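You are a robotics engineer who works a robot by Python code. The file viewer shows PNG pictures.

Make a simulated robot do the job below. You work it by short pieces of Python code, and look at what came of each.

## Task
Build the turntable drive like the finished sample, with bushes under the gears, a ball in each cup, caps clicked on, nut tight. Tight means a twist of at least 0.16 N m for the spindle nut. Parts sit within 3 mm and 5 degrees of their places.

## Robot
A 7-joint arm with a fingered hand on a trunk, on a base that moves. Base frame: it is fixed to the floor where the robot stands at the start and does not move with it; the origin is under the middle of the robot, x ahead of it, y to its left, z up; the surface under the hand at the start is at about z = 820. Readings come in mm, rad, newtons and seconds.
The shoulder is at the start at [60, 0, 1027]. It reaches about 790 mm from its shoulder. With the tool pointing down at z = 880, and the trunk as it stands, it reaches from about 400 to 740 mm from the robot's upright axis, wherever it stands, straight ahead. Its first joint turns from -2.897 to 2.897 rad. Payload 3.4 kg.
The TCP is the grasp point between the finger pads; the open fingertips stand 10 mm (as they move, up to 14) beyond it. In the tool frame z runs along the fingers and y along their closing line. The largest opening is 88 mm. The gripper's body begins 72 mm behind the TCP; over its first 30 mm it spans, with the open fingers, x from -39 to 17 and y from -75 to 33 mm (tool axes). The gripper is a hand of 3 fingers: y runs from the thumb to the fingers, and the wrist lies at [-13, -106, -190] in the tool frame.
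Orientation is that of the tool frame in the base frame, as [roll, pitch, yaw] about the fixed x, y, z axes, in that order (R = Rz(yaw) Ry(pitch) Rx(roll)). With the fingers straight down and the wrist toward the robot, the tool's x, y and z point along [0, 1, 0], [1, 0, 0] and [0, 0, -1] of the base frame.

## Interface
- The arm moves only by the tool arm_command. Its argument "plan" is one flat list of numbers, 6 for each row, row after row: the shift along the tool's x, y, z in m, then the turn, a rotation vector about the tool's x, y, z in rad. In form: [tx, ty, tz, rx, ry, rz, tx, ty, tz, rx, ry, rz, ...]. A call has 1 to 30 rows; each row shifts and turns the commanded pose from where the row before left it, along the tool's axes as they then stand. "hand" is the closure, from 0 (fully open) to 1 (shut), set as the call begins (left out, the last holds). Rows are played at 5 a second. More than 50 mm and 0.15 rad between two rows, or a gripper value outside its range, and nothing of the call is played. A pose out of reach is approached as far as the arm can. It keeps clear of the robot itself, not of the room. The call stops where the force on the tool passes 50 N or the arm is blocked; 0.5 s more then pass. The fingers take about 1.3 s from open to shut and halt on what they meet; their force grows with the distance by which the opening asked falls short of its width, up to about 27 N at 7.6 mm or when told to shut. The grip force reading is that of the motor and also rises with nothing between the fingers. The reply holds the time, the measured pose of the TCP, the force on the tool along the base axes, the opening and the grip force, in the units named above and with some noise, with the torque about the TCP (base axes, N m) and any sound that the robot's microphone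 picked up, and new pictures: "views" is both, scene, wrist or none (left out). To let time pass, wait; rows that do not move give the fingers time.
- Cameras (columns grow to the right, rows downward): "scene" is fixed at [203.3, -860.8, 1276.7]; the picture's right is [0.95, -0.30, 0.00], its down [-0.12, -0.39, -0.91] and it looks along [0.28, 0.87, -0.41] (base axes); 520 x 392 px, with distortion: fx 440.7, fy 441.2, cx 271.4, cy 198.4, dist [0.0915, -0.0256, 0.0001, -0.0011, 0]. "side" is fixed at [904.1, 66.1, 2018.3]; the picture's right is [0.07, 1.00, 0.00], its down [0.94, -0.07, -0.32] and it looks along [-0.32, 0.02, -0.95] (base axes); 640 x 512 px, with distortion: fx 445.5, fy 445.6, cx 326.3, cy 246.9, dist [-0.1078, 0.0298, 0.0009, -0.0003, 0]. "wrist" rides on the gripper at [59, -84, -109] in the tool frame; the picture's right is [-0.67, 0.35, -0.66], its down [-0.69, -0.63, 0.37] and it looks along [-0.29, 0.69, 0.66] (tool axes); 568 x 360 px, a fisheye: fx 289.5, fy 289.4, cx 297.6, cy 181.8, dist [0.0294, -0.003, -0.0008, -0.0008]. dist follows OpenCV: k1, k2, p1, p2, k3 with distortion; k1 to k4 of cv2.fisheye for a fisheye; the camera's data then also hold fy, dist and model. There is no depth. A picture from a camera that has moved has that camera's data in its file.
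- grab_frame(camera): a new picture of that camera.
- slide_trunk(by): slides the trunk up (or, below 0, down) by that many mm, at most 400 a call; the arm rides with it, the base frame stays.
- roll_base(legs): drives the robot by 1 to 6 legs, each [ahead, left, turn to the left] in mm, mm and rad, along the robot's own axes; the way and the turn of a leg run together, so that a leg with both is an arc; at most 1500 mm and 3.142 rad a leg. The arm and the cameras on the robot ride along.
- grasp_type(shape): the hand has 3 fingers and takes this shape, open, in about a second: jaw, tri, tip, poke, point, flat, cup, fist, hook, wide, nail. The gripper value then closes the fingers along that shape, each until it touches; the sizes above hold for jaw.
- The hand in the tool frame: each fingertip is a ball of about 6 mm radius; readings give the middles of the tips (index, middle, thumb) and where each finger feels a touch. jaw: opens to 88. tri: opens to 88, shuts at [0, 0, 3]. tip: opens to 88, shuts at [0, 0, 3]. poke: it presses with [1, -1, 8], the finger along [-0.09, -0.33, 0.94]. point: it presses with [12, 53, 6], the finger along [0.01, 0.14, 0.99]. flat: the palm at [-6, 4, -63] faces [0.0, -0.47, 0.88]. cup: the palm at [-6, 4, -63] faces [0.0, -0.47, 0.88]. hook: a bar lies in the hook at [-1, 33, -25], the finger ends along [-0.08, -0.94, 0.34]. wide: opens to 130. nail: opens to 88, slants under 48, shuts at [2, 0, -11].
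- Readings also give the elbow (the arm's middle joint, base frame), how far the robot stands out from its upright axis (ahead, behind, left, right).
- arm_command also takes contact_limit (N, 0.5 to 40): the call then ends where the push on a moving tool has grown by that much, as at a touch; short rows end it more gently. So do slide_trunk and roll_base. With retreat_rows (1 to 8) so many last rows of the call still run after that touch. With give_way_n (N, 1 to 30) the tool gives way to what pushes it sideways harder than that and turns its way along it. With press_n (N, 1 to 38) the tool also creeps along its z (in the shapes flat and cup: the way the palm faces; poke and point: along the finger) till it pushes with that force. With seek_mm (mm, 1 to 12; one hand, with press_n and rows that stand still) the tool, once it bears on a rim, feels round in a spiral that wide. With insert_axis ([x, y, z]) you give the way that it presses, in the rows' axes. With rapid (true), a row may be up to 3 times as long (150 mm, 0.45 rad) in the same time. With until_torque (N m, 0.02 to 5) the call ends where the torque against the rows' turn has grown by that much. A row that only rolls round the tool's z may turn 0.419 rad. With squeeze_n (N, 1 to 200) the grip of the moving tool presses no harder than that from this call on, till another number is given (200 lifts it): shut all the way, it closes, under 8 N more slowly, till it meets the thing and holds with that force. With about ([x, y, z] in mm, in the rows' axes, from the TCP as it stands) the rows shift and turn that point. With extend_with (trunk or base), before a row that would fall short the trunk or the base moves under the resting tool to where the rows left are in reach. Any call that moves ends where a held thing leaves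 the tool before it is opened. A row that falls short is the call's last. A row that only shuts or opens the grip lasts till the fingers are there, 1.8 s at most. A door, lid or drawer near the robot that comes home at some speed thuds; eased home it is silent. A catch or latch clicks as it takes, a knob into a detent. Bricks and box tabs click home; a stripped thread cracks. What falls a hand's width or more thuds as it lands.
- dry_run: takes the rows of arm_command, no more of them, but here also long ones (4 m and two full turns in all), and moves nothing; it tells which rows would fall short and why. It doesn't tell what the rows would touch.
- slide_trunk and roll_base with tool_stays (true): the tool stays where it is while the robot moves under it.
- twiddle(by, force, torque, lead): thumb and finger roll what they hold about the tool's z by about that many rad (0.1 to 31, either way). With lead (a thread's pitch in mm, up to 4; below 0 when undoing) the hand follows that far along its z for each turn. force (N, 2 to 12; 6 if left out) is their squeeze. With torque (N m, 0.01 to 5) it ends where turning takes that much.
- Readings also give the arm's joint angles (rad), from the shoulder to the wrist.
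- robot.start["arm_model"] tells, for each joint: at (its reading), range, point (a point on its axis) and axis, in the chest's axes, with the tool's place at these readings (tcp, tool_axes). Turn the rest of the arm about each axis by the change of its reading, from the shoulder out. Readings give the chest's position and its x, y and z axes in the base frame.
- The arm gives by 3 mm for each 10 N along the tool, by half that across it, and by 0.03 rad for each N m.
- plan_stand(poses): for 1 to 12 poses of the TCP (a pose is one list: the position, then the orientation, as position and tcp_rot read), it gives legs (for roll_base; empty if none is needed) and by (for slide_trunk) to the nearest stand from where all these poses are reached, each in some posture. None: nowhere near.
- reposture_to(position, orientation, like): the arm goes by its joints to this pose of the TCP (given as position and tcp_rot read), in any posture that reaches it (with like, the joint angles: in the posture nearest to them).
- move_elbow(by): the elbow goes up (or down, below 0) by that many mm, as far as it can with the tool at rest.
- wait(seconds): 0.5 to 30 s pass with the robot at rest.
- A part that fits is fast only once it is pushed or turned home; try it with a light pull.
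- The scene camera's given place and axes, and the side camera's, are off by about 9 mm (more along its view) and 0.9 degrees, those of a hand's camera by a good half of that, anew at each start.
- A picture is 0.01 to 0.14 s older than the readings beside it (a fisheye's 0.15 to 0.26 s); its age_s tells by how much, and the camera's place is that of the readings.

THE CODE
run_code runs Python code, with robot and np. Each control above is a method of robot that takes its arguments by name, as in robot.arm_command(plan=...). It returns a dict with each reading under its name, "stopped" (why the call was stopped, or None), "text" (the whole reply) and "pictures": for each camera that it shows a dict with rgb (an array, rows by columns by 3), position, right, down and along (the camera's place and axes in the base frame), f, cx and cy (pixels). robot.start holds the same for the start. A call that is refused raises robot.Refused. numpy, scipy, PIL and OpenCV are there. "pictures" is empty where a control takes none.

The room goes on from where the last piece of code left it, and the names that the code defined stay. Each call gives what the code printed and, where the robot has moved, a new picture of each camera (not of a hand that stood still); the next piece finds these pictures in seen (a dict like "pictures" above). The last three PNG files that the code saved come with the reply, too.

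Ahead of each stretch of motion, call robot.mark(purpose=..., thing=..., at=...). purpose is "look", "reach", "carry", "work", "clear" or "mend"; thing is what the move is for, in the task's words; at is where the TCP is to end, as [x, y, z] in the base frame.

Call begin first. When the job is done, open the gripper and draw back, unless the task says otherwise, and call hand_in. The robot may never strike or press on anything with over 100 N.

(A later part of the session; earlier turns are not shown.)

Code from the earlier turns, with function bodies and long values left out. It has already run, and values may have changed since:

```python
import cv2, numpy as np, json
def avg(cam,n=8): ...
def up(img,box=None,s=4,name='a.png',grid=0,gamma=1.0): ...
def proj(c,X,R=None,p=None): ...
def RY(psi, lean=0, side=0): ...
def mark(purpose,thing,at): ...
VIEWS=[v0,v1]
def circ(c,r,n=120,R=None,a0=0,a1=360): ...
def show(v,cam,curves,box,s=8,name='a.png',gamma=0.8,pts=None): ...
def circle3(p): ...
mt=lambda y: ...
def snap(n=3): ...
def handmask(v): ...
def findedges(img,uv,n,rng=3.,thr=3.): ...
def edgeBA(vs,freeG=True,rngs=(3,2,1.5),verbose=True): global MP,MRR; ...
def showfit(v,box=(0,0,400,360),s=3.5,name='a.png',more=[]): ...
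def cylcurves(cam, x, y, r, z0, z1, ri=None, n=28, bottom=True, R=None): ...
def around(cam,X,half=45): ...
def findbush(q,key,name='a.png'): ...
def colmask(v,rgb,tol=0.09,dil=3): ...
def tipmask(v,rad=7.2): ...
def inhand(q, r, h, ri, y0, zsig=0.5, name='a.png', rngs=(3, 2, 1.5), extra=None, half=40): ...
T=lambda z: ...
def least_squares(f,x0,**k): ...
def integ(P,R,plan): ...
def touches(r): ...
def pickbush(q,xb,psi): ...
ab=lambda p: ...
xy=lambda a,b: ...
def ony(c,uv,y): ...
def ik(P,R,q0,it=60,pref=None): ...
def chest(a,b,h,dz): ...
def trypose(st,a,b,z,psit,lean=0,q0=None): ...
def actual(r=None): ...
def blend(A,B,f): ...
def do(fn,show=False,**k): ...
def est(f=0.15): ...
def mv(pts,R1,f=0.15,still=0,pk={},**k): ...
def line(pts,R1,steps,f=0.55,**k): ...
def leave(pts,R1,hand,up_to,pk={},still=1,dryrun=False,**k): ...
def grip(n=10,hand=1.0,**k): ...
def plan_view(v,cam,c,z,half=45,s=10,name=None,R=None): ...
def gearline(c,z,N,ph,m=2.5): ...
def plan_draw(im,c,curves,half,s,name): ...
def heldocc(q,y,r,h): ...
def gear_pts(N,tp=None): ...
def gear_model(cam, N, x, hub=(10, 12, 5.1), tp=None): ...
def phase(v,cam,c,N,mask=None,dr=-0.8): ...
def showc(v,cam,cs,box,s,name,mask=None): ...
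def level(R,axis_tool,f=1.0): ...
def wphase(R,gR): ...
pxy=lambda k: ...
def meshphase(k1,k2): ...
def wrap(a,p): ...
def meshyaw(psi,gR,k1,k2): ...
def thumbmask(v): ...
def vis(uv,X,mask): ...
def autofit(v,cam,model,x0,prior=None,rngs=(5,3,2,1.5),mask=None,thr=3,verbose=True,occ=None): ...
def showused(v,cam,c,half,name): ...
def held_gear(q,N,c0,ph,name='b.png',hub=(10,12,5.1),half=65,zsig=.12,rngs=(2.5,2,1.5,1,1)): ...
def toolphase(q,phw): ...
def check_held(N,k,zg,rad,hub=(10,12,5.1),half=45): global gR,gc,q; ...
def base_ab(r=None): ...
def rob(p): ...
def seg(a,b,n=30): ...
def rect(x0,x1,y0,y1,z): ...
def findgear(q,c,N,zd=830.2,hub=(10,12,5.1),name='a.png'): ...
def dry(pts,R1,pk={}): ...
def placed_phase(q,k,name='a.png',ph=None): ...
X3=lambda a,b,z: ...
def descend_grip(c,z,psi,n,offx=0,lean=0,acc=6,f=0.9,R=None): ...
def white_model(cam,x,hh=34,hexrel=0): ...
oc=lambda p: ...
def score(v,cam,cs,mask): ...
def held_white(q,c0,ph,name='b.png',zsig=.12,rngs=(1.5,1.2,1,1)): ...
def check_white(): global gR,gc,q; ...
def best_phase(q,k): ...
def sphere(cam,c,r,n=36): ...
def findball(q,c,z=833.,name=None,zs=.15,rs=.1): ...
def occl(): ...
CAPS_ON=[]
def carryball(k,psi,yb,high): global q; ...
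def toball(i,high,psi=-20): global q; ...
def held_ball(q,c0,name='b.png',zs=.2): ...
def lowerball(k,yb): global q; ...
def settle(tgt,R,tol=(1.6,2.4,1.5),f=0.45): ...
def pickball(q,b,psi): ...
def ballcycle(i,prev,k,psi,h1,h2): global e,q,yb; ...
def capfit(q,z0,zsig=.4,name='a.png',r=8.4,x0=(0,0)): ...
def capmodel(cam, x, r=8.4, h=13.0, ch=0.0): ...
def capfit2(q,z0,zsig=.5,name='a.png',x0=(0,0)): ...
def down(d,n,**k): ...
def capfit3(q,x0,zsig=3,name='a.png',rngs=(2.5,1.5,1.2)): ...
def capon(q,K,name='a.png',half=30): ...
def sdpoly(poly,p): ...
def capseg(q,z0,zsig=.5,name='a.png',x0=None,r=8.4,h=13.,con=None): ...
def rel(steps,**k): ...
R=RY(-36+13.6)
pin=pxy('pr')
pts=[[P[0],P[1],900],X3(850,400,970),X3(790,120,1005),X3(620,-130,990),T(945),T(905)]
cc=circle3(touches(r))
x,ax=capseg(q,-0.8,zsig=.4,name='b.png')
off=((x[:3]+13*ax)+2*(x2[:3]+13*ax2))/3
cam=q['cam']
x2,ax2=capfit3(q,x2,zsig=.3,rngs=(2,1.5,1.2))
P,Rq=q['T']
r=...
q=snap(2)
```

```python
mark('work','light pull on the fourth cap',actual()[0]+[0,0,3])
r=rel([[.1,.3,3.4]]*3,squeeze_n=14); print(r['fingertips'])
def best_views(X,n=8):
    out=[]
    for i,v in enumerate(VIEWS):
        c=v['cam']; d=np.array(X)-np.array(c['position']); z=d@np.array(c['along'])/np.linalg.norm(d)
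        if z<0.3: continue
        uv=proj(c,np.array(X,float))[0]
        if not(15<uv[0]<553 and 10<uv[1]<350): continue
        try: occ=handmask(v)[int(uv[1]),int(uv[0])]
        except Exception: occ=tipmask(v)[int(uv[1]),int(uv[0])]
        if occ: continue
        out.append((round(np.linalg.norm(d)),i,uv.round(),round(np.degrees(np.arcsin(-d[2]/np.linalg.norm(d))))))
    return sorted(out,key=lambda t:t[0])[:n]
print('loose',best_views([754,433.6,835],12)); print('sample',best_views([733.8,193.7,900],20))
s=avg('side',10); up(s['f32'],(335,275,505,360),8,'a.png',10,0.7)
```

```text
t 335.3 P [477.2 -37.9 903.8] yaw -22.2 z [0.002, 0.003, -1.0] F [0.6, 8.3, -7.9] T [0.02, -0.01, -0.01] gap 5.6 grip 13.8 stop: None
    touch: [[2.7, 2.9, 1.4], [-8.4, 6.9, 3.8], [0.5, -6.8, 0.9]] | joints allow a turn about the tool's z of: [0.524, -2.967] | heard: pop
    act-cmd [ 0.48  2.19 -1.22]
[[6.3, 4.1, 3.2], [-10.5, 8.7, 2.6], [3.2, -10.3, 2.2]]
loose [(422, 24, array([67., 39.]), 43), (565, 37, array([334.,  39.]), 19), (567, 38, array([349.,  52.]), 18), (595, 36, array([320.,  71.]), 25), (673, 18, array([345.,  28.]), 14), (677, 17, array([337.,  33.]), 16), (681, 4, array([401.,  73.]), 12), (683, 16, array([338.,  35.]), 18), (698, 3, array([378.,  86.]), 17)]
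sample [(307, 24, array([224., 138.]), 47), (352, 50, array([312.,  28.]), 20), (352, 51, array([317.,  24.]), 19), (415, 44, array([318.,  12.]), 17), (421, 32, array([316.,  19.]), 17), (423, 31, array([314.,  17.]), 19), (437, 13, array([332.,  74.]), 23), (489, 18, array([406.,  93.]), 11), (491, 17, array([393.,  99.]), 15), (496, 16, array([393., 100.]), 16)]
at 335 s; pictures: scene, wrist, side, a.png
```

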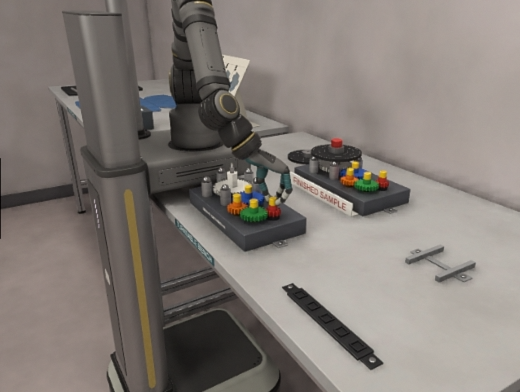

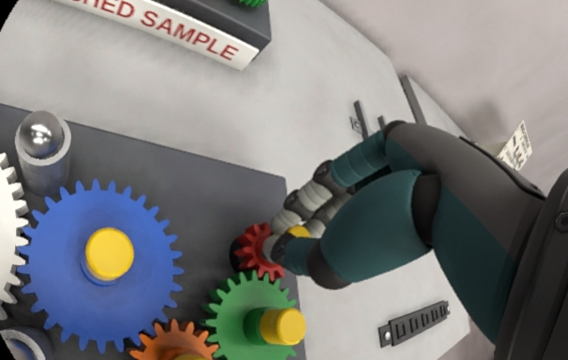

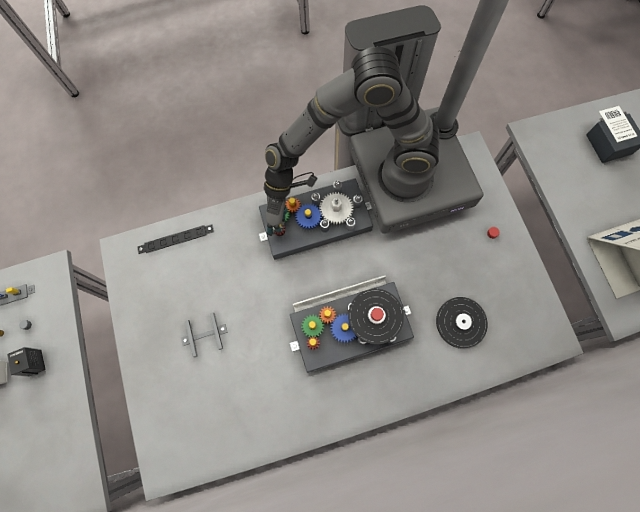

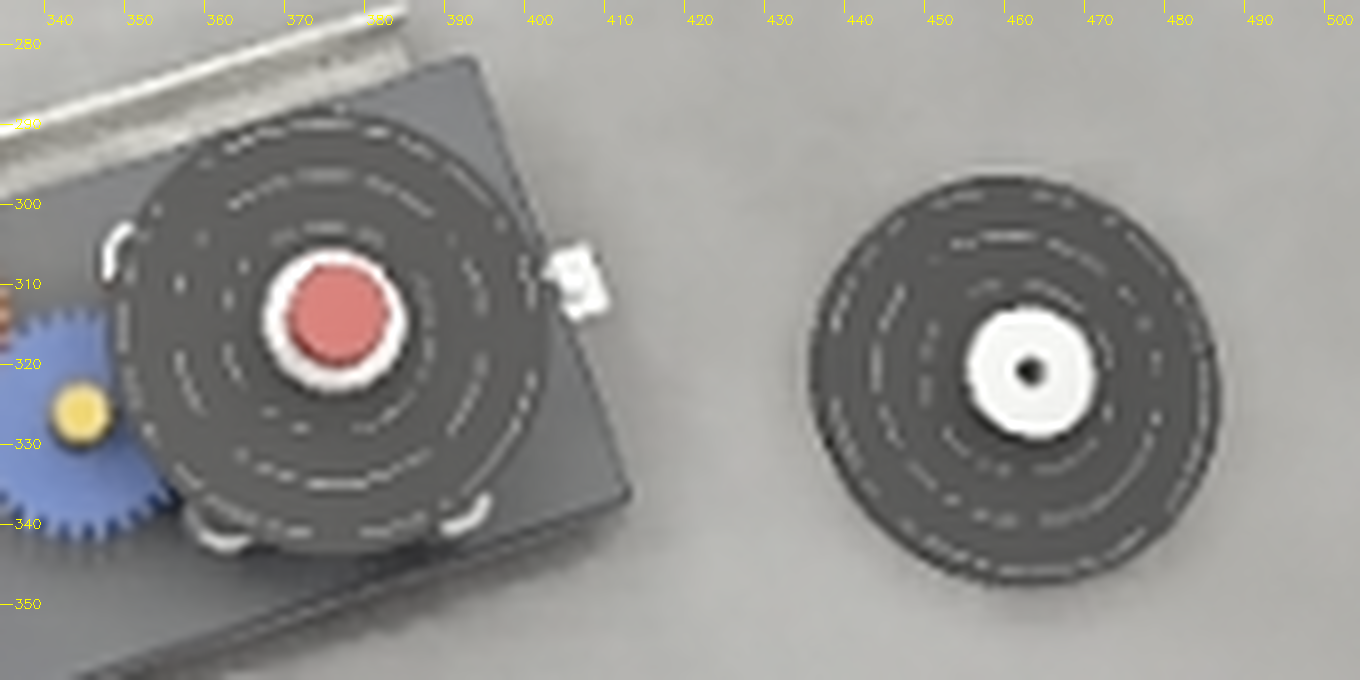

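```python
R=RY(-22.4); tgt=np.r_[pin,905.6]-R@np.array([0.6,0,0])
mark('mend','fourth cap came unclicked: grip it centred',tgt)
do('arm_command',plan=[0.]*6,hand=0.68)
line([tgt],R,[2],f=0.6)
q=snap(3); q['extra']=occl()+[(pin[0],pin[1],11,890,910)]; edgeBA([q],freeG=False); cam=q['cam']
m=lambda x:cylcurves(cam,pin[0]+x[1],pin[1]+x[2],8.4,x[0],x[0]+13,n=40)
z=autofit(q,cam,m,[893,0,0],prior=lambda x:[x[1]/.2,x[2]/.2],mask=thumbmask(q),rngs=(3,2,1.5)); show(q,cam,m(z),around(cam,np.r_[pin,897],30),12,'a.png')
print(q['T'][1].T@(np.r_[pin,z[0]+13]-q['T'][0]))
```

```text
t 337.7 P [478.2 -36.8 902.5] yaw -22.2 z [0.004, 0.002, -1.0] F [-0.1, 0.9, -0.1] T [0.0, -0.01, -0.01] gap 27.5 grip 0.0 stop: None
    mean force: [0.31, 1.21, 0.58] | joints allow a turn about the tool's z of: [0.524, -2.967]
    act-cmd [ 1.23  2.29 -1.2 ]
t 338.6 P [475.4 -43.9 907.3] yaw -22.7 z [-0.001, 0.004, -1.0] F [0.1, -0.6, -0.3] T [0.04, -0.01, 0.01] gap 26.7 grip 0.0 stop: None
    joints allow a turn about the tool's z of: [0.524, -2.967]
    act-cmd [ 0.72 -0.51  1.22]
    aim [474.99 -41.77 905.6 ] act-aim [-0.02 -1.88  1.94]
view 97 meas [475.4 -43.9 907.3] fk [475.65 -43.41 907.98] cam [474.5  -44.3  906.93]
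n 50 mad 0.33 D [-0.1   0.72  0.12 -0.01  0.04 -0.01] T [475.09 -43.16 907.52]
autofit [894.27  -0.62  -0.48] n 48 mad 0.17
[ 1.84 -0.62  0.25]
at 339 s; pictures: scene, wrist, side, a.png
```

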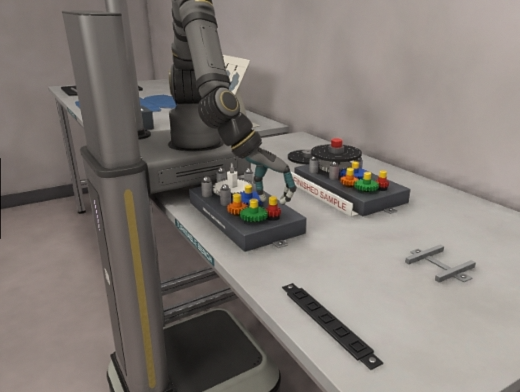

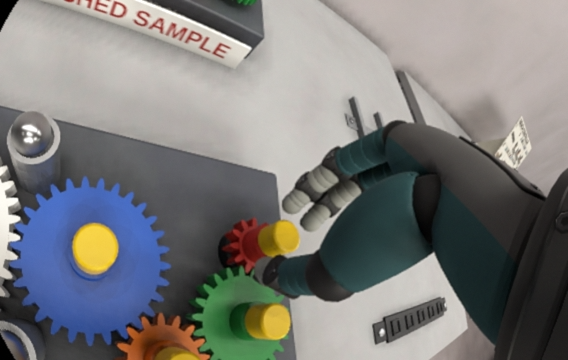

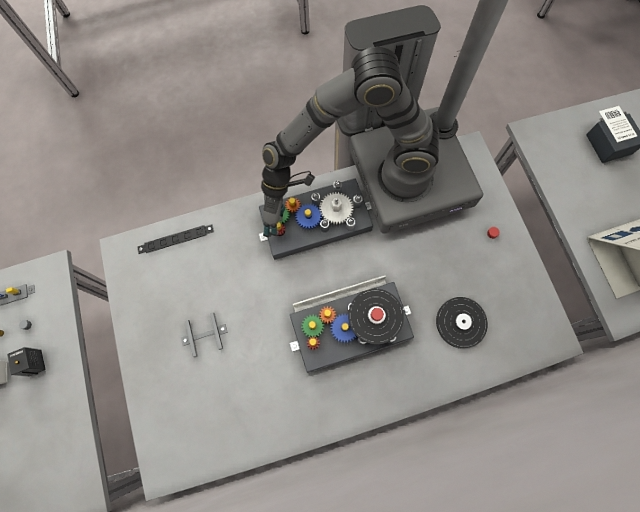

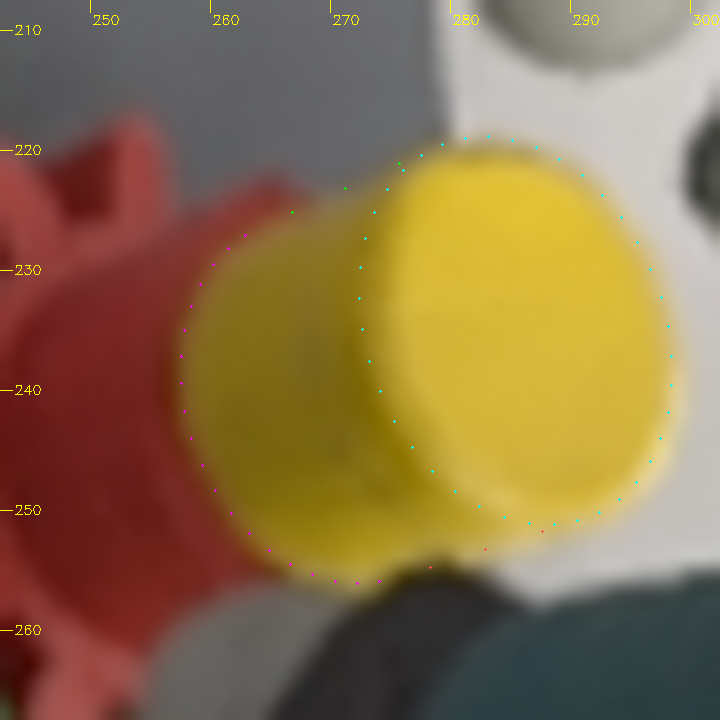

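```python
show(q,cam,cylcurves(cam,pin[0],pin[1],10,879.7,891.7,n=40)+[circ([pin[0],pin[1],879.7],17.5,60)],around(cam,np.r_[pin,888],40),11,'b.png',0.55)
s=avg('scene',8); up(s['f32'],(220,180,300,230),14,'c.png',10,0.8)
```

```text
at 339 s; pictures: b.png, c.png
```

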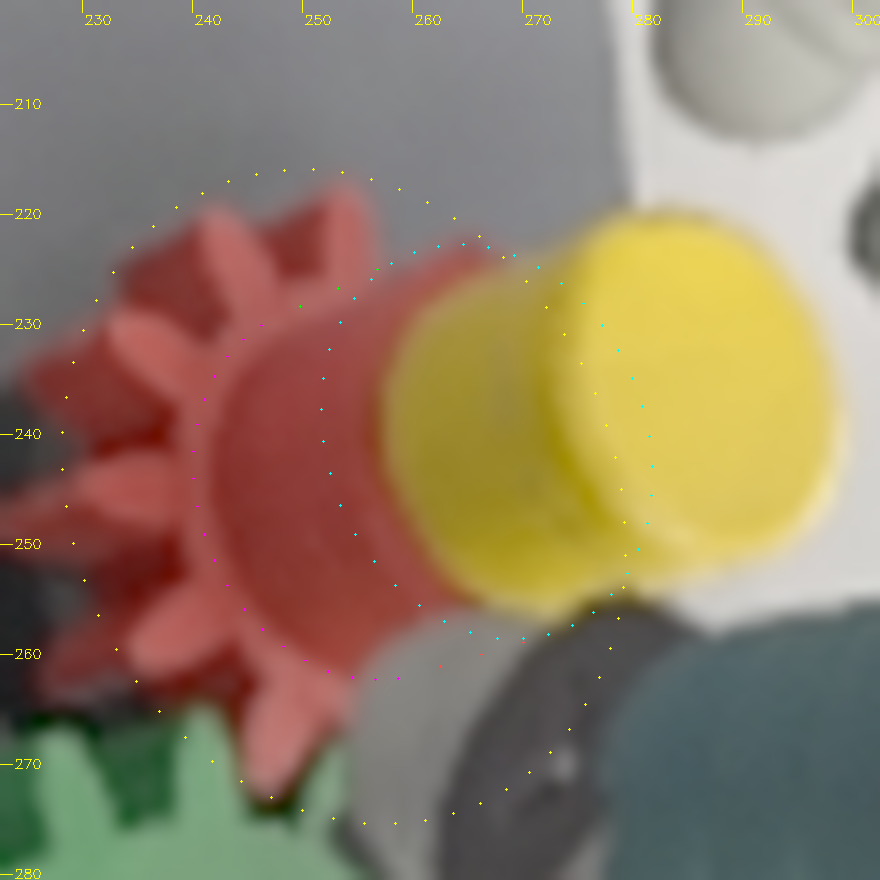

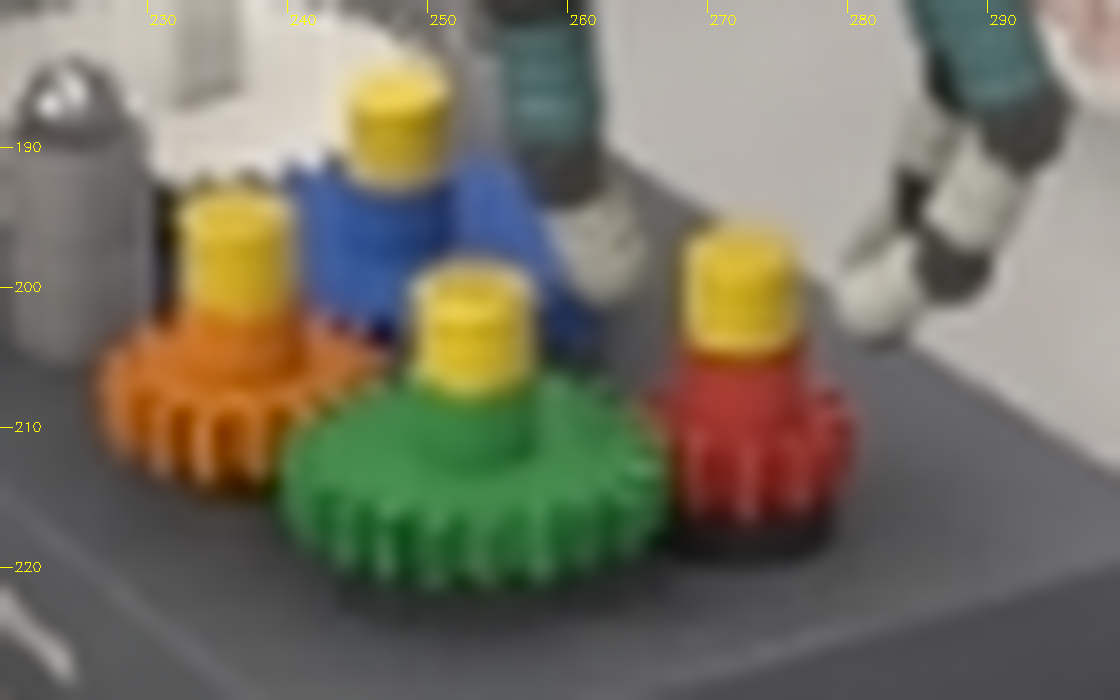

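```python
r=do('arm_command',plan=[0.0006,-0.0005,0.0012,0,0,0]+[0.]*6*4,hand=1.0,squeeze_n=9)
if r['grip_force']<5: r=grip(9)
print(r['fingertips'],circle3(touches(r)))
q=snap(1); q['extra']=occl()+[(pin[0],pin[1],11,890,910)]; edgeBA([q],freeG=False); z0=q['T'][0][2]-907.3; print(z0)
r=rel([[0,0,3.3],[0,0,3.3]])
q=snap(3); q['extra']=occl()+heldocc(q,[0,0,-2],8.4,13); edgeBA([q],freeG=False)
x,ax=capseg(q,z0,zsig=.4,name='b.png'); x2,ax2=capfit3(q,x,zsig=.3,rngs=(2,1.5,1.2)); print(pin,circle3(touches(r)))
```

```text
t 340.0 P [474.6 -42.7 906.5] yaw -22.7 z [-0.001, 0.004, -1.0] F [-0.7, 0.4, 0.4] T [-0.02, 0.01, 0.02] gap 9.7 grip 7.3 stop: None
    mean force: [-0.13, 0.18, 0.27] | touch: [[3.5, 7.6, 3.0], [-5.0, 5.6, 2.7], [0.0, -7.9, 2.6]] | joints allow a turn about the tool's z of: [0.524, -2.967]
    act-cmd [ 0.49 -0.29  1.43]
[[4.9, 12.1, 2.7], [-8.7, 9.0, 3.3], [0.4, -12.6, 3.3]] (array([0.79, 0.07]), np.float64(8.006216592027556))
view 98 meas [474.6 -42.7 906.5] fk [475.51 -42.68 906.8 ] cam [472.74 -42.92 905.77]
n 51 mad 0.34 D [ 0.15  0.21  0.19 -0.01  0.03 -0.02] T [474.44 -42.55 906.55]
-0.7522876215156202
t 341.0 P [474.6 -41.8 912.9] yaw -22.7 z [-0.003, 0.005, -1.0] F [-0.4, 0.1, -0.6] T [0.03, 0.02, 0.04] gap 9.3 grip 8.4 stop: None
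    touch: [[3.8, 9.6, 2.9], [-5.6, 5.6, 1.6], [0.0, -7.2, 1.4]] | joints allow a turn about the tool's z of: [0.524, -2.967]
    act-cmd [0.07 0.21 0.75]
view 99 meas [474.6 -41.8 912.9] fk [474.84 -42.66 912.68] cam [472.03 -43.   911.55]
n 53 mad 0.37 D [-0.26 -0.07  0.03 -0.02  0.04  0.  ] T [473.56 -42.55 912.41]
tilt deg [1.71 3.02] top [-0.51  3.02 -0.79] | base top [476.15 -44.19 913.19] bottom [476.   -43.37 900.21] axis [-0.01  0.06 -1.  ]
autofit [-1.08  2.51 -0.88  0.03  0.11] n 36 mad 0.33
tilt deg [1.77 6.36] top [-1.08  2.51 -0.88] | base top [475.47 -44.52 913.27] bottom [475.6  -42.99 900.36] axis [ 0.01  0.12 -0.99]
[475.22 -41.22] (array([1.82, 1.22]), np.float64(8.612639005377638))
at 341 s; pictures: scene, wrist, side, b.png, a.png
```

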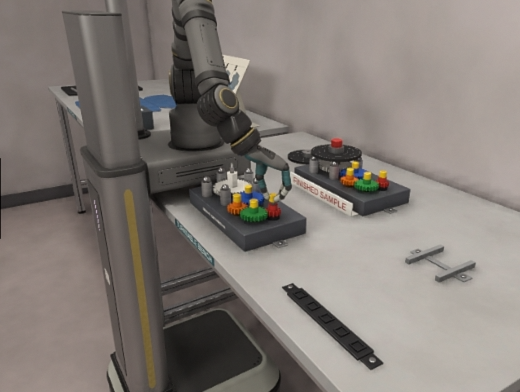

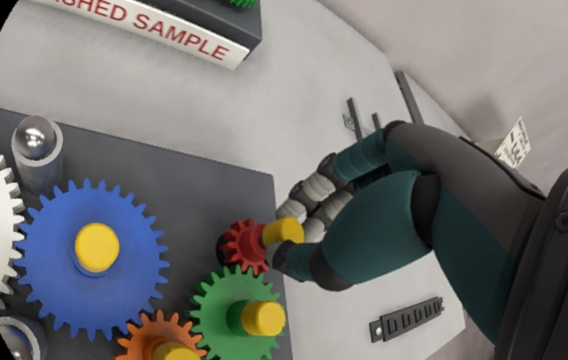

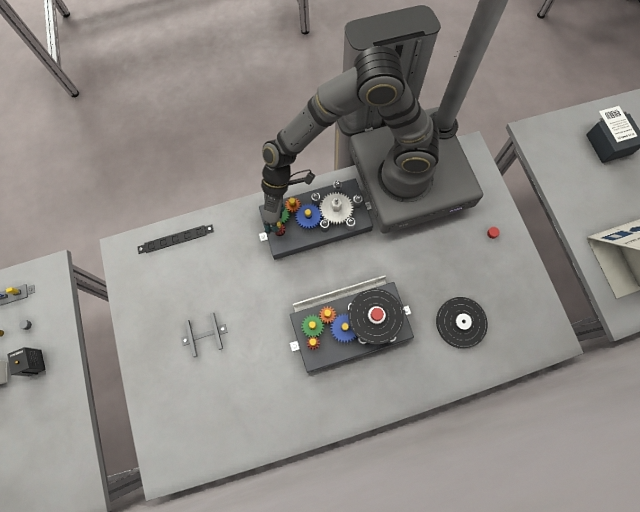

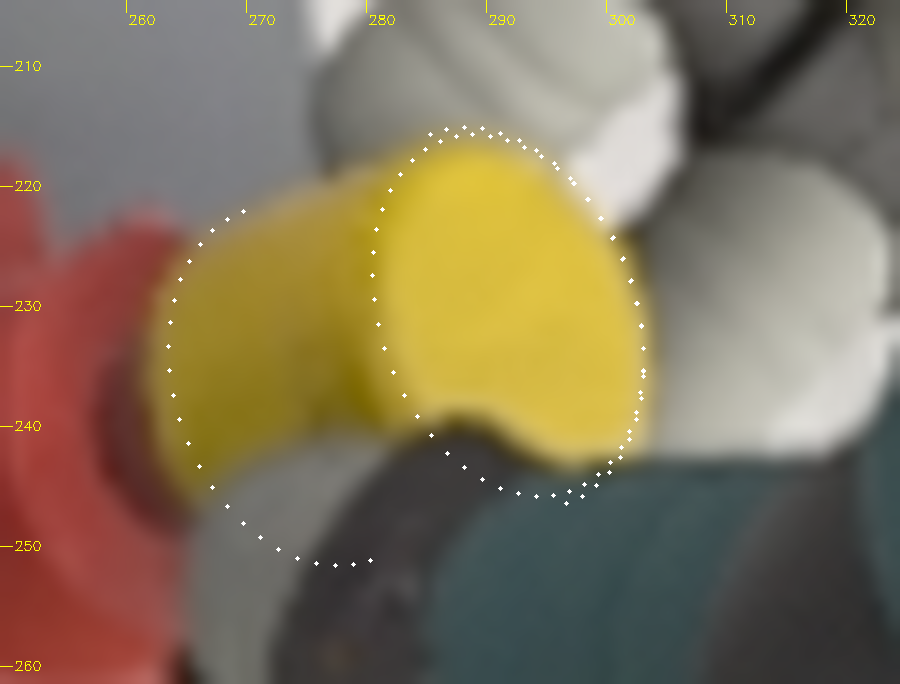

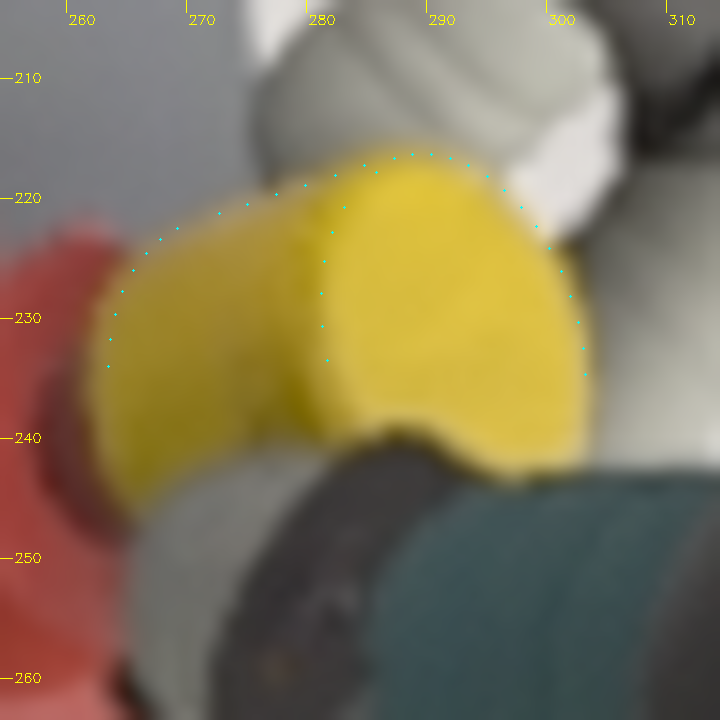

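```python
r=rel([[0,.8,-.5],[0,0,-2.5],[0,0,-3]],contact_limit=5)
if r['stopped'] is None and r['wrist_force'][2]<2 and r['position'][2]<908.5:
    mark('work','press the fourth cap home',np.r_[pin,902])
    r=rel([[0,0,-2.0]]*6,contact_limit=24,squeeze_n=20,hand=1.0); print(r['fingertips'],r.get('heard'))
q=snap(2); q['extra']=occl()+heldocc(q,[0,0,-3],8.4,13); edgeBA([q],freeG=False)
up(q['f32'],(225,195,335,275),9,'b.png',10,0.7)
```

```text
t 342.1 P [473.8 -41.4 906.2] yaw -22.7 z [-0.001, 0.004, -1.0] F [0.4, 0.2, 0.5] T [0.0, 0.0, 0.02] gap 9.2 grip 8.7 stop: None
    touch: [[5.2, 8.8, 2.5], [-5.5, 6.3, 2.4], [0.2, -7.2, 1.7]] | joints allow a turn about the tool's z of: [0.524, -2.967]
    act-cmd [-0.47  0.12  0.72]
t 343.6 P [472.1 -43.1 899.7] yaw -22.8 z [-0.004, -0.0, -1.0] F [-3.8, 1.7, 13.9] T [-0.01, 0.0, -0.03] gap 7.5 grip 19.9 stop: None
    touch: [[10.2, 5.9, 1.6], [-5.9, 3.6, 4.0], [1.2, -5.8, 2.1]] | joints allow a turn about the tool's z of: [0.524, -2.967] | heard: snap
    act-cmd [-1.64 -1.22  5.07]
[[11.7, 8.3, 2.5], [-8.6, 4.7, 1.3], [-0.7, -9.1, 1.8]] snap
view 100 meas [472.1 -43.1 899.7] fk [473.91 -42.61 898.51] cam [471.39 -42.96 898.77]
n 44 mad 0.23 D [ 0.21  0.19  0.24  0.    0.03 -0.02] T [472.67 -42.7  899.24]
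at 344 s; pictures: scene, wrist, side, b.png
```

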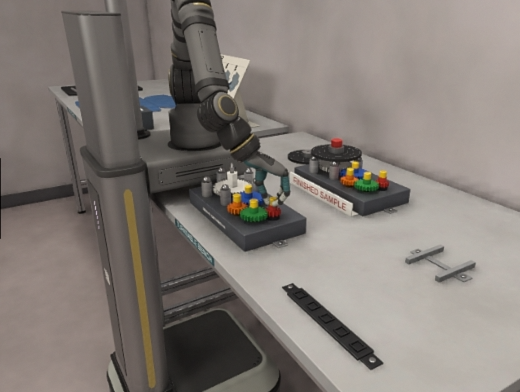

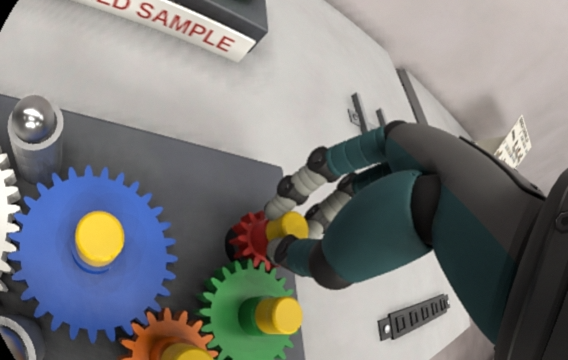

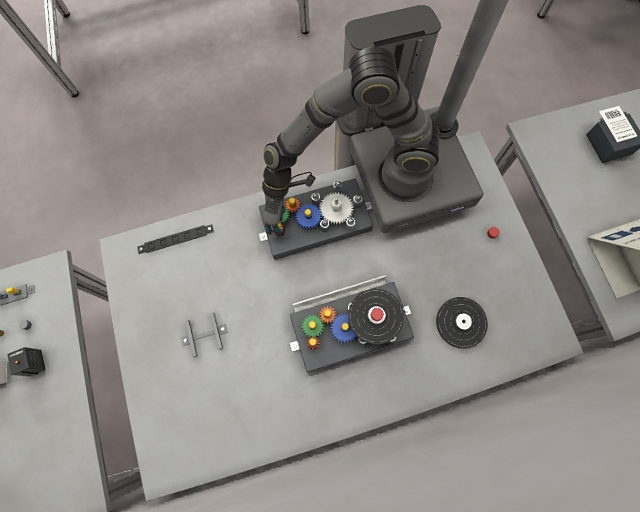

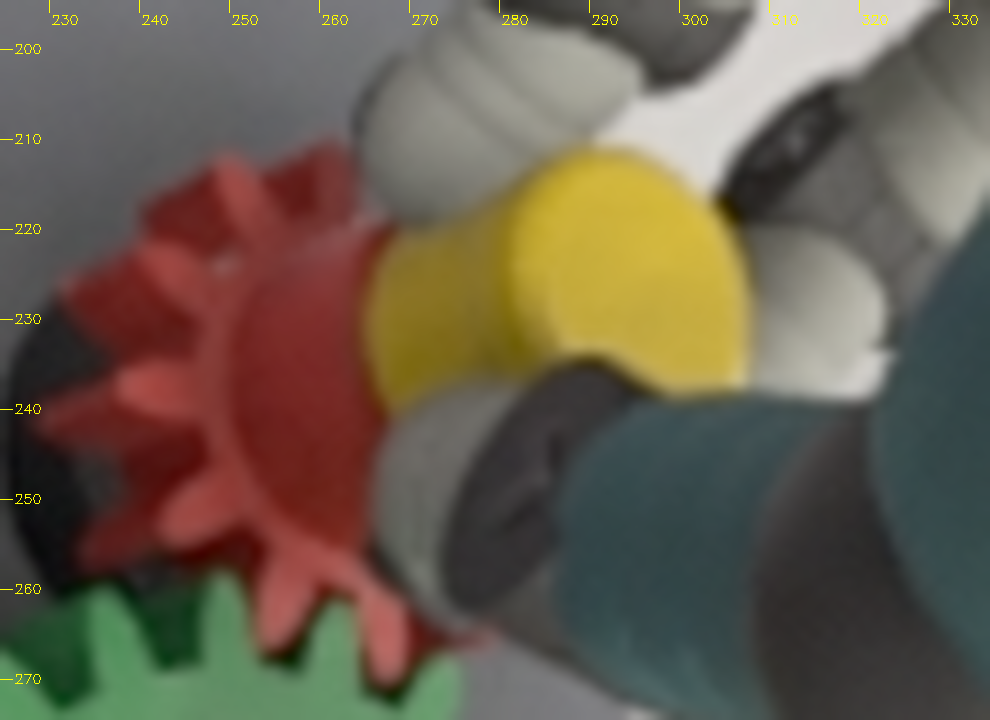

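```python
mark('work','light pull on the fourth cap',actual()[0]+[0,0,2])
r=rel([[-.4,-.3,2.0]]*3,squeeze_n=3); print(r['fingertips'],r.get('heard'))
q=snap(3); q['extra']=occl()+[(pin[0],pin[1],11,890,910)]; edgeBA([q],freeG=False); cam=q['cam']
m=lambda x:cylcurves(cam,pin[0]+x[1],pin[1]+x[2],8.4,x[0],x[0]+13,n=40)
z=autofit(q,cam,m,[892.5,0,0],prior=lambda x:[x[1]/.2,x[2]/.2],mask=thumbmask(q),rngs=(3,2,1.5)); show(q,cam,m(z),around(cam,np.r_[pin,897],30),12,'a.png')
```

```text
t 345.0 P [473.3 -42.3 899.9] yaw -22.7 z [-0.001, 0.005, -1.0] F [-0.4, 1.7, 3.1] T [0.02, 0.03, -0.01] gap 7.9 grip 3.3 stop: None
    touch: [[5.4, 8.7, 3.9], [-4.2, 4.1, 4.4], [1.7, -7.5, 2.1]] | joints allow a turn about the tool's z of: [0.524, -2.967]
    act-cmd [0.19 0.5  0.12]
[[4.5, 13.1, 3.9], [-8.7, 6.6, 3.6], [2.0, -11.3, 3.2]] None
view 101 meas [473.3 -42.3 899.9] fk [473.97 -41.78 900.4 ] cam [472.65 -42.97 899.79]
n 42 mad 0.19 D [ 0.14 -0.12  0.03  0.    0.03 -0.02] T [473.45 -42.47 900.06]
autofit [891.71  -0.12  -0.  ] n 33 mad 0.29
at 345 s; pictures: scene, wrist, side, a.png
```

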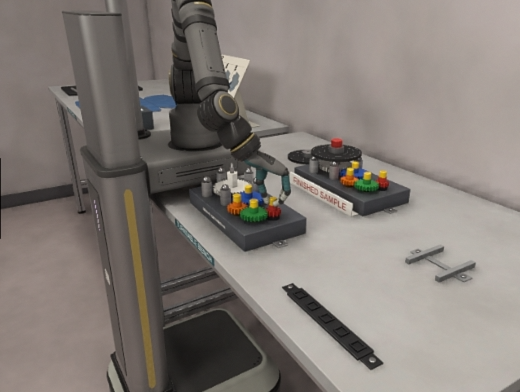

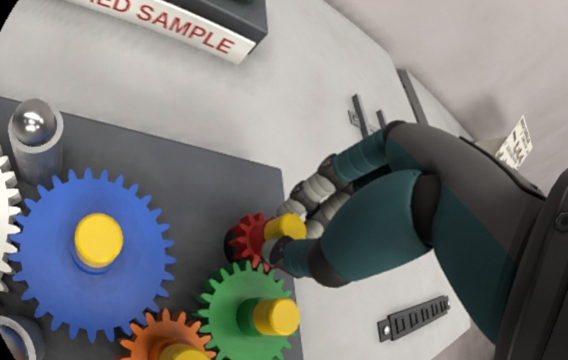

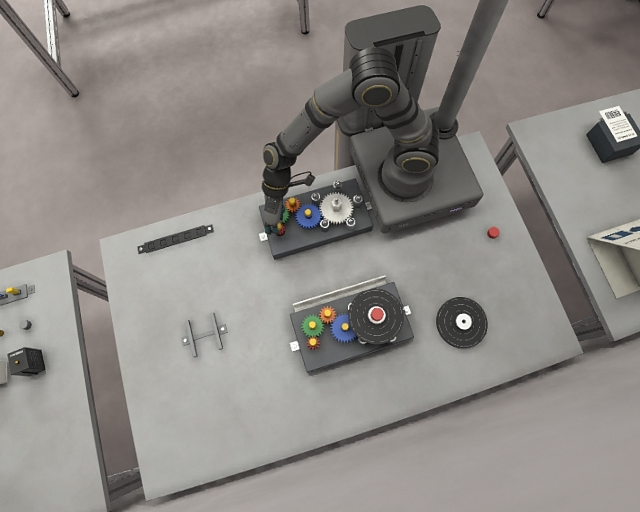

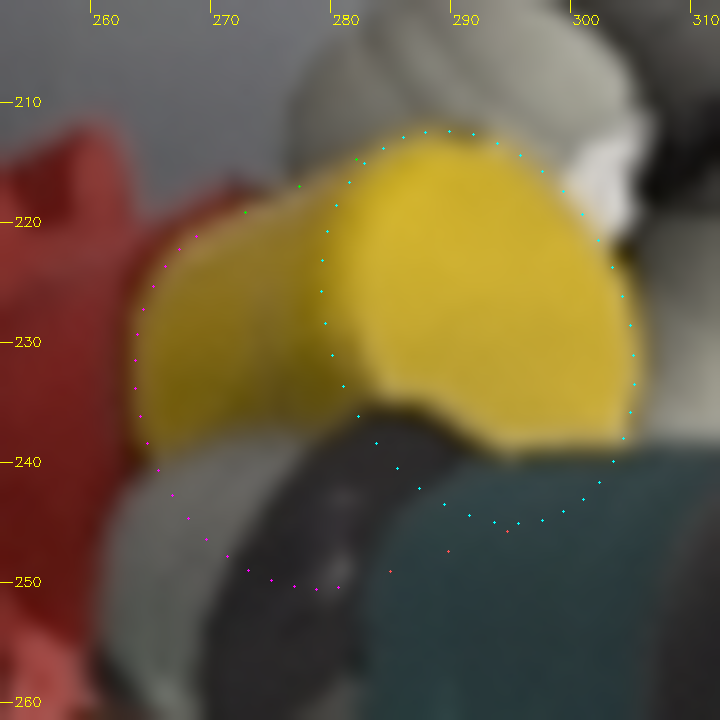

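```python
r=rel([[0,0,1.6]]*2); print(r['fingertips'],r.get('heard'))
q=snap(3); q['extra']=occl()+[(pin[0],pin[1],11,890,910)]; edgeBA([q],freeG=False); cam=q['cam']
z=autofit(q,cam,m,[892.2,0,0],prior=lambda x:[x[1]/.2,x[2]/.2],mask=thumbmask(q),rngs=(3,2,1.5))
up(VIEWS[24]['f32'],(0,0,320,220),4,'a.png',20,0.7)
up(VIEWS[92]['f32'],(390,280,490,360),10,'b.png',10,0.6)
up(VIEWS[50]['f32'],(240,0,400,80),8,'c.png',10,0.6)
```

```text
t 345.9 P [474.1 -43.3 903.4] yaw -22.7 z [-0.003, 0.005, -1.0] F [0.5, 2.4, -2.1] T [0.0, 0.02, -0.01] gap 7.1 grip 2.9 stop: None
    touch: [[5.0, 8.9, 3.7], -, [1.2, -6.8, 1.7]] | joints allow a turn about the tool's z of: [0.524, -2.967]
    act-cmd [ 0.93 -0.45 -0.13]
[[4.5, 13.1, 3.9], [-8.8, 9.4, 3.1], [0.7, -12.5, 3.5]] None
view 102 meas [474.1 -43.3 903.4] fk [474.65 -42.68 902.82] cam [472.09 -43.51 902.53]
n 46 mad 0.35 D [-0.47  0.16 -0.17 -0.02  0.04 -0.01] T [473.15 -43.   902.74]
autofit [892.88  -0.43  -0.27] n 34 mad 0.27
at 346 s; pictures: scene, wrist, side, a.png, b.png, c.png
```

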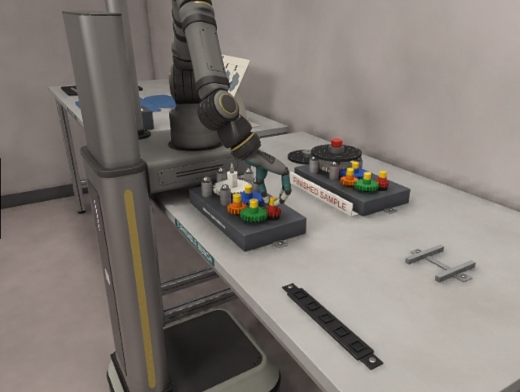

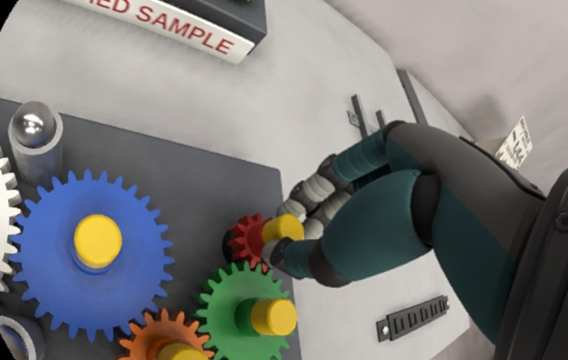

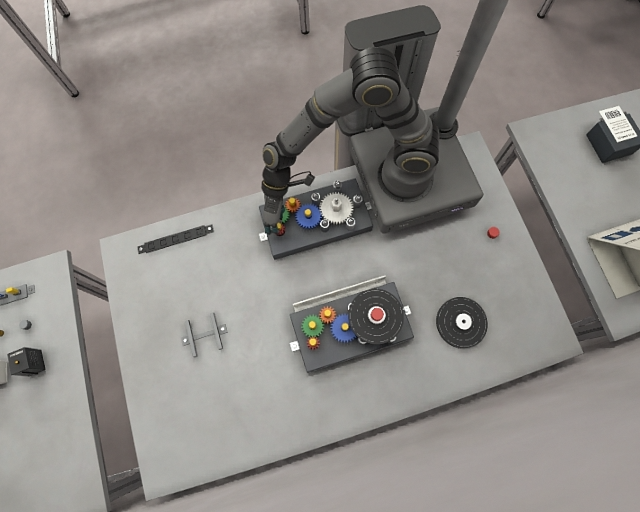

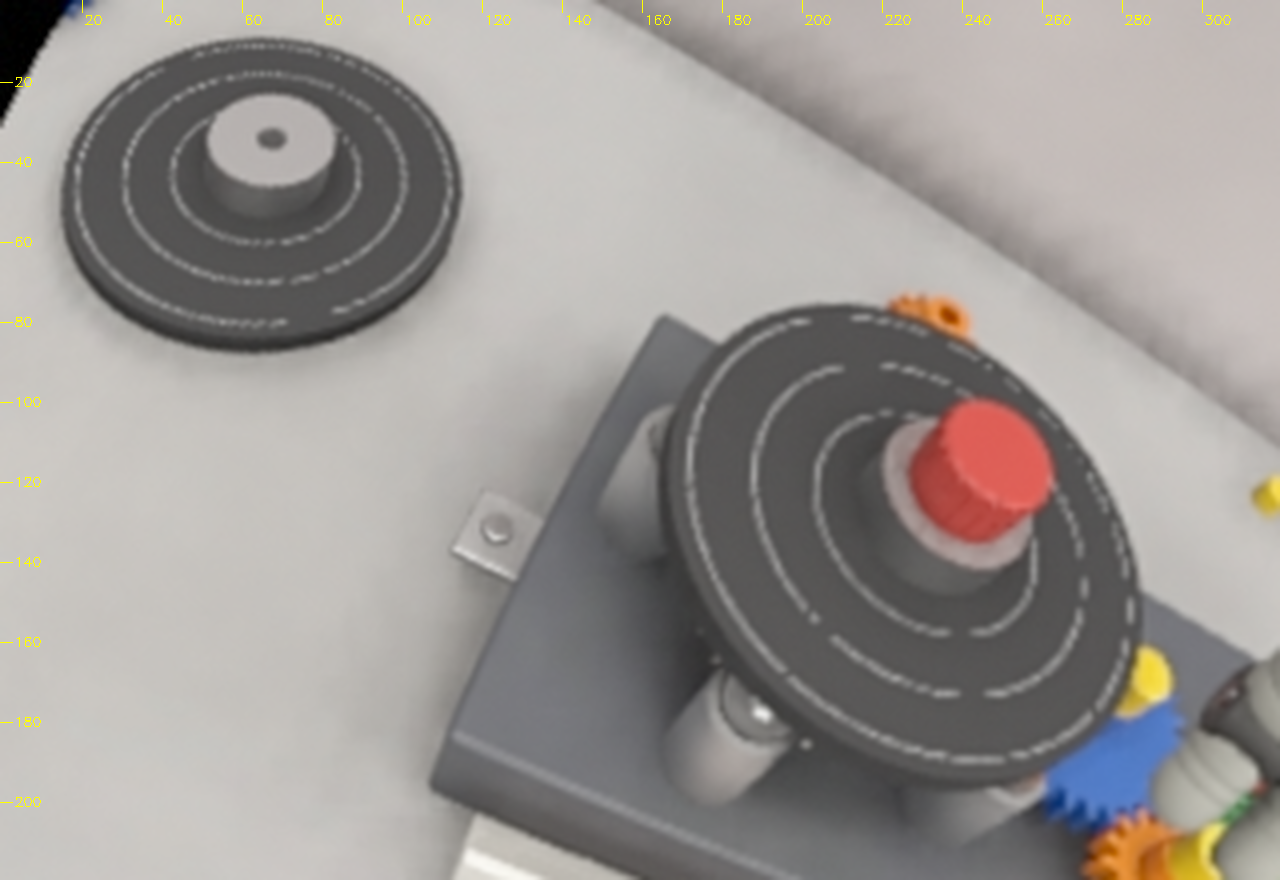

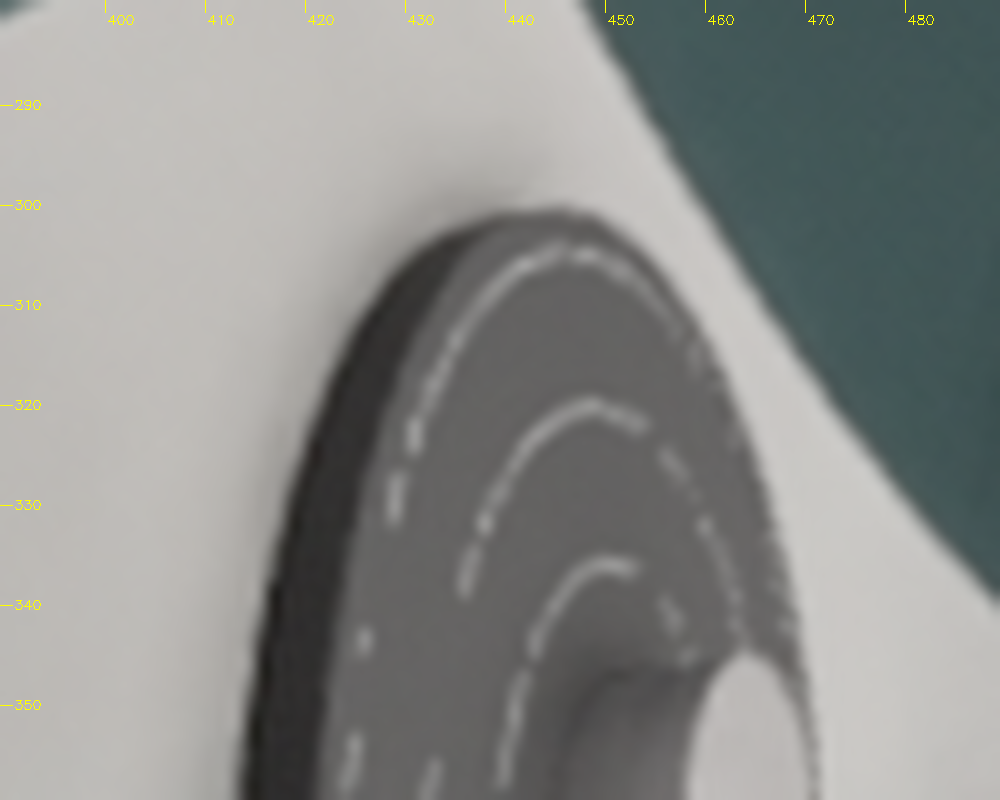

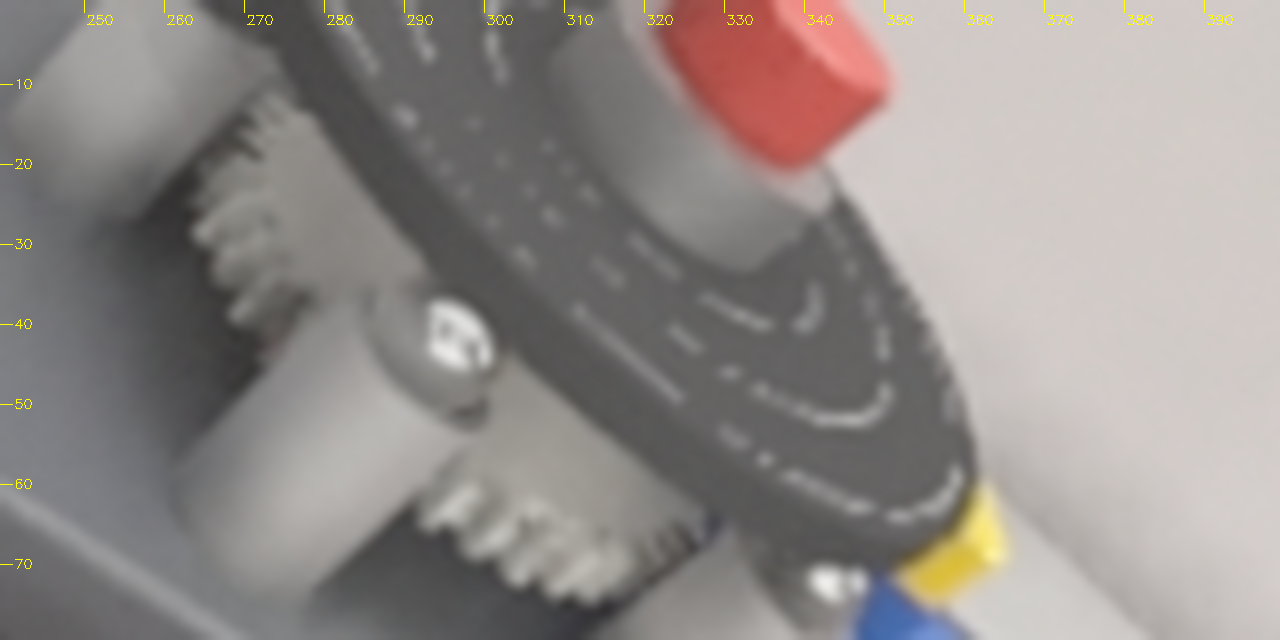

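```python
CAPS_ON.append('pr')
v=VIEWS[24]; cam=v['cam']
def plmodel(cam,x,z0=820.3):
    return cylcurves(cam,x[0],x[1],x[2],z0,z0+x[3],n=80)+cylcurves(cam,x[0],x[1],x[4],z0+x[3],z0+x[5],x[6],n=40)
xp=autofit(v,cam,lambda x:plmodel(cam,x),[754,433.6,69,8,21,24.8,5],rngs=(4,2.5,1.5,1.2),prior=lambda x:[(x[5]-24.8)/1])
show(v,cam,plmodel(cam,xp),(5,0,125,100),9,'a.png')
R5=RY(-20+13.6); P=actual()[0]
pts5=[[P[0],P[1],960],X3(620,-130,990),X3(790,100,1005),[xp[0],xp[1],930],[xp[0],xp[1],872]]
rr=dry(pts5,R5,pk=dict(acc=12,step=45,rad=80))
for aA in (0,30,60):
    st=chest(aA,211,13.8,70); print('stand',aA)
    for ps in (20,0,-20,-40,-60,-80,-100):
        qq,e,el,d=trypose(st,439,15.5,930,ps); print('  ',ps,'err %.1f'%e,'d %.0f'%d,qq)
    qq,e,el,d=trypose(st,626,427,833,0); print('  nut err %.1f'%e,'d %.0f'%d,qq)
```

```text
autofit [754.68 434.87  69.     7.37  21.16  21.67   4.78] n 209 mad 0.09
19 every row is in reach
stand 0
   20 err 0.0 d 375 [ 0.73  0.41  0.02  1.97  1.    0.67 -1.84]
   0 err 0.0 d 344 [ 0.68  0.32  0.02  2.11  1.16  0.4  -1.68]
   -20 err 0.0 d 325 [ 0.87  0.28  0.33  2.2   0.78  0.07 -0.99]
   -40 err 0.0 d 321 [ 0.17  0.26 -0.29  2.21 -1.05  0.1   1.29]
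   -60 err 0.0 d 334 [ 0.32  0.29 -0.02  2.15 -1.18  0.43  1.74]
   -80 err 0.0 d 361 [ 0.25  0.37 -0.01  2.04 -1.    0.7   1.92]
   -100 err 0.0 d 395 [ 0.22  0.47 -0.01  1.88 -0.83  0.94  2.07]
  nut err 0.0 d 508 [-0.48  1.05 -0.11  1.22 -0.56  0.33  0.94]
stand 30
   20 err 0.0 d 353 [ 0.78  0.35  0.01  2.07  1.02  0.68 -1.92]
   0 err 0.0 d 321 [ 0.73  0.25  0.02  2.21  1.22  0.43 -1.79]
   -20 err 0.0 d 300 [ 1.    0.21  0.4   2.3   1.28  0.09 -1.53]
   -40 err 0.0 d 295 [-0.15  0.22 -0.66  2.32 -0.74  0.02  0.98]
   -60 err 0.0 d 306 [ 0.36  0.21 -0.01  2.27 -1.27  0.4   1.81]
   -80 err 0.0 d 332 [ 0.28  0.29 -0.01  2.16 -1.05  0.66  1.96]
   -100 err 0.0 d 366 [ 0.24  0.39 -0.01  2.01 -0.86  0.9   2.11]
  nut err 0.0 d 481 [-0.58  0.97 -0.2   1.41 -0.6   0.25  1.06]
stand 60
   20 err 0.0 d 332 [ 0.84  0.28  0.01  2.17  1.03  0.7  -2.  ]
   0 err 0.0 d 299 [ 0.79  0.19  0.01  2.3   1.25  0.46 -1.88]
   -20 err 0.0 d 276 [ 0.7   0.12  0.03  2.4   1.54  0.19 -1.81]
   -40 err 0.0 d 269 [-0.32  0.15 -0.88  2.43 -0.13 -0.02  0.32]
   -60 err 0.0 d 279 [ 0.4   0.13 -0.01  2.39 -1.36  0.38  1.88]
   -80 err 0.0 d 304 [ 0.31  0.2  -0.01  2.28 -1.11  0.63  2.  ]
   -100 err 0.0 d 337 [ 0.26  0.3  -0.01  2.14 -0.9   0.86  2.14]
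  nut err 0.0 d 455 [-0.71  0.91 -0.32  1.57 -0.56  0.17  1.11]
at 346 s; pictures: scene, wrist, side, a.png
```

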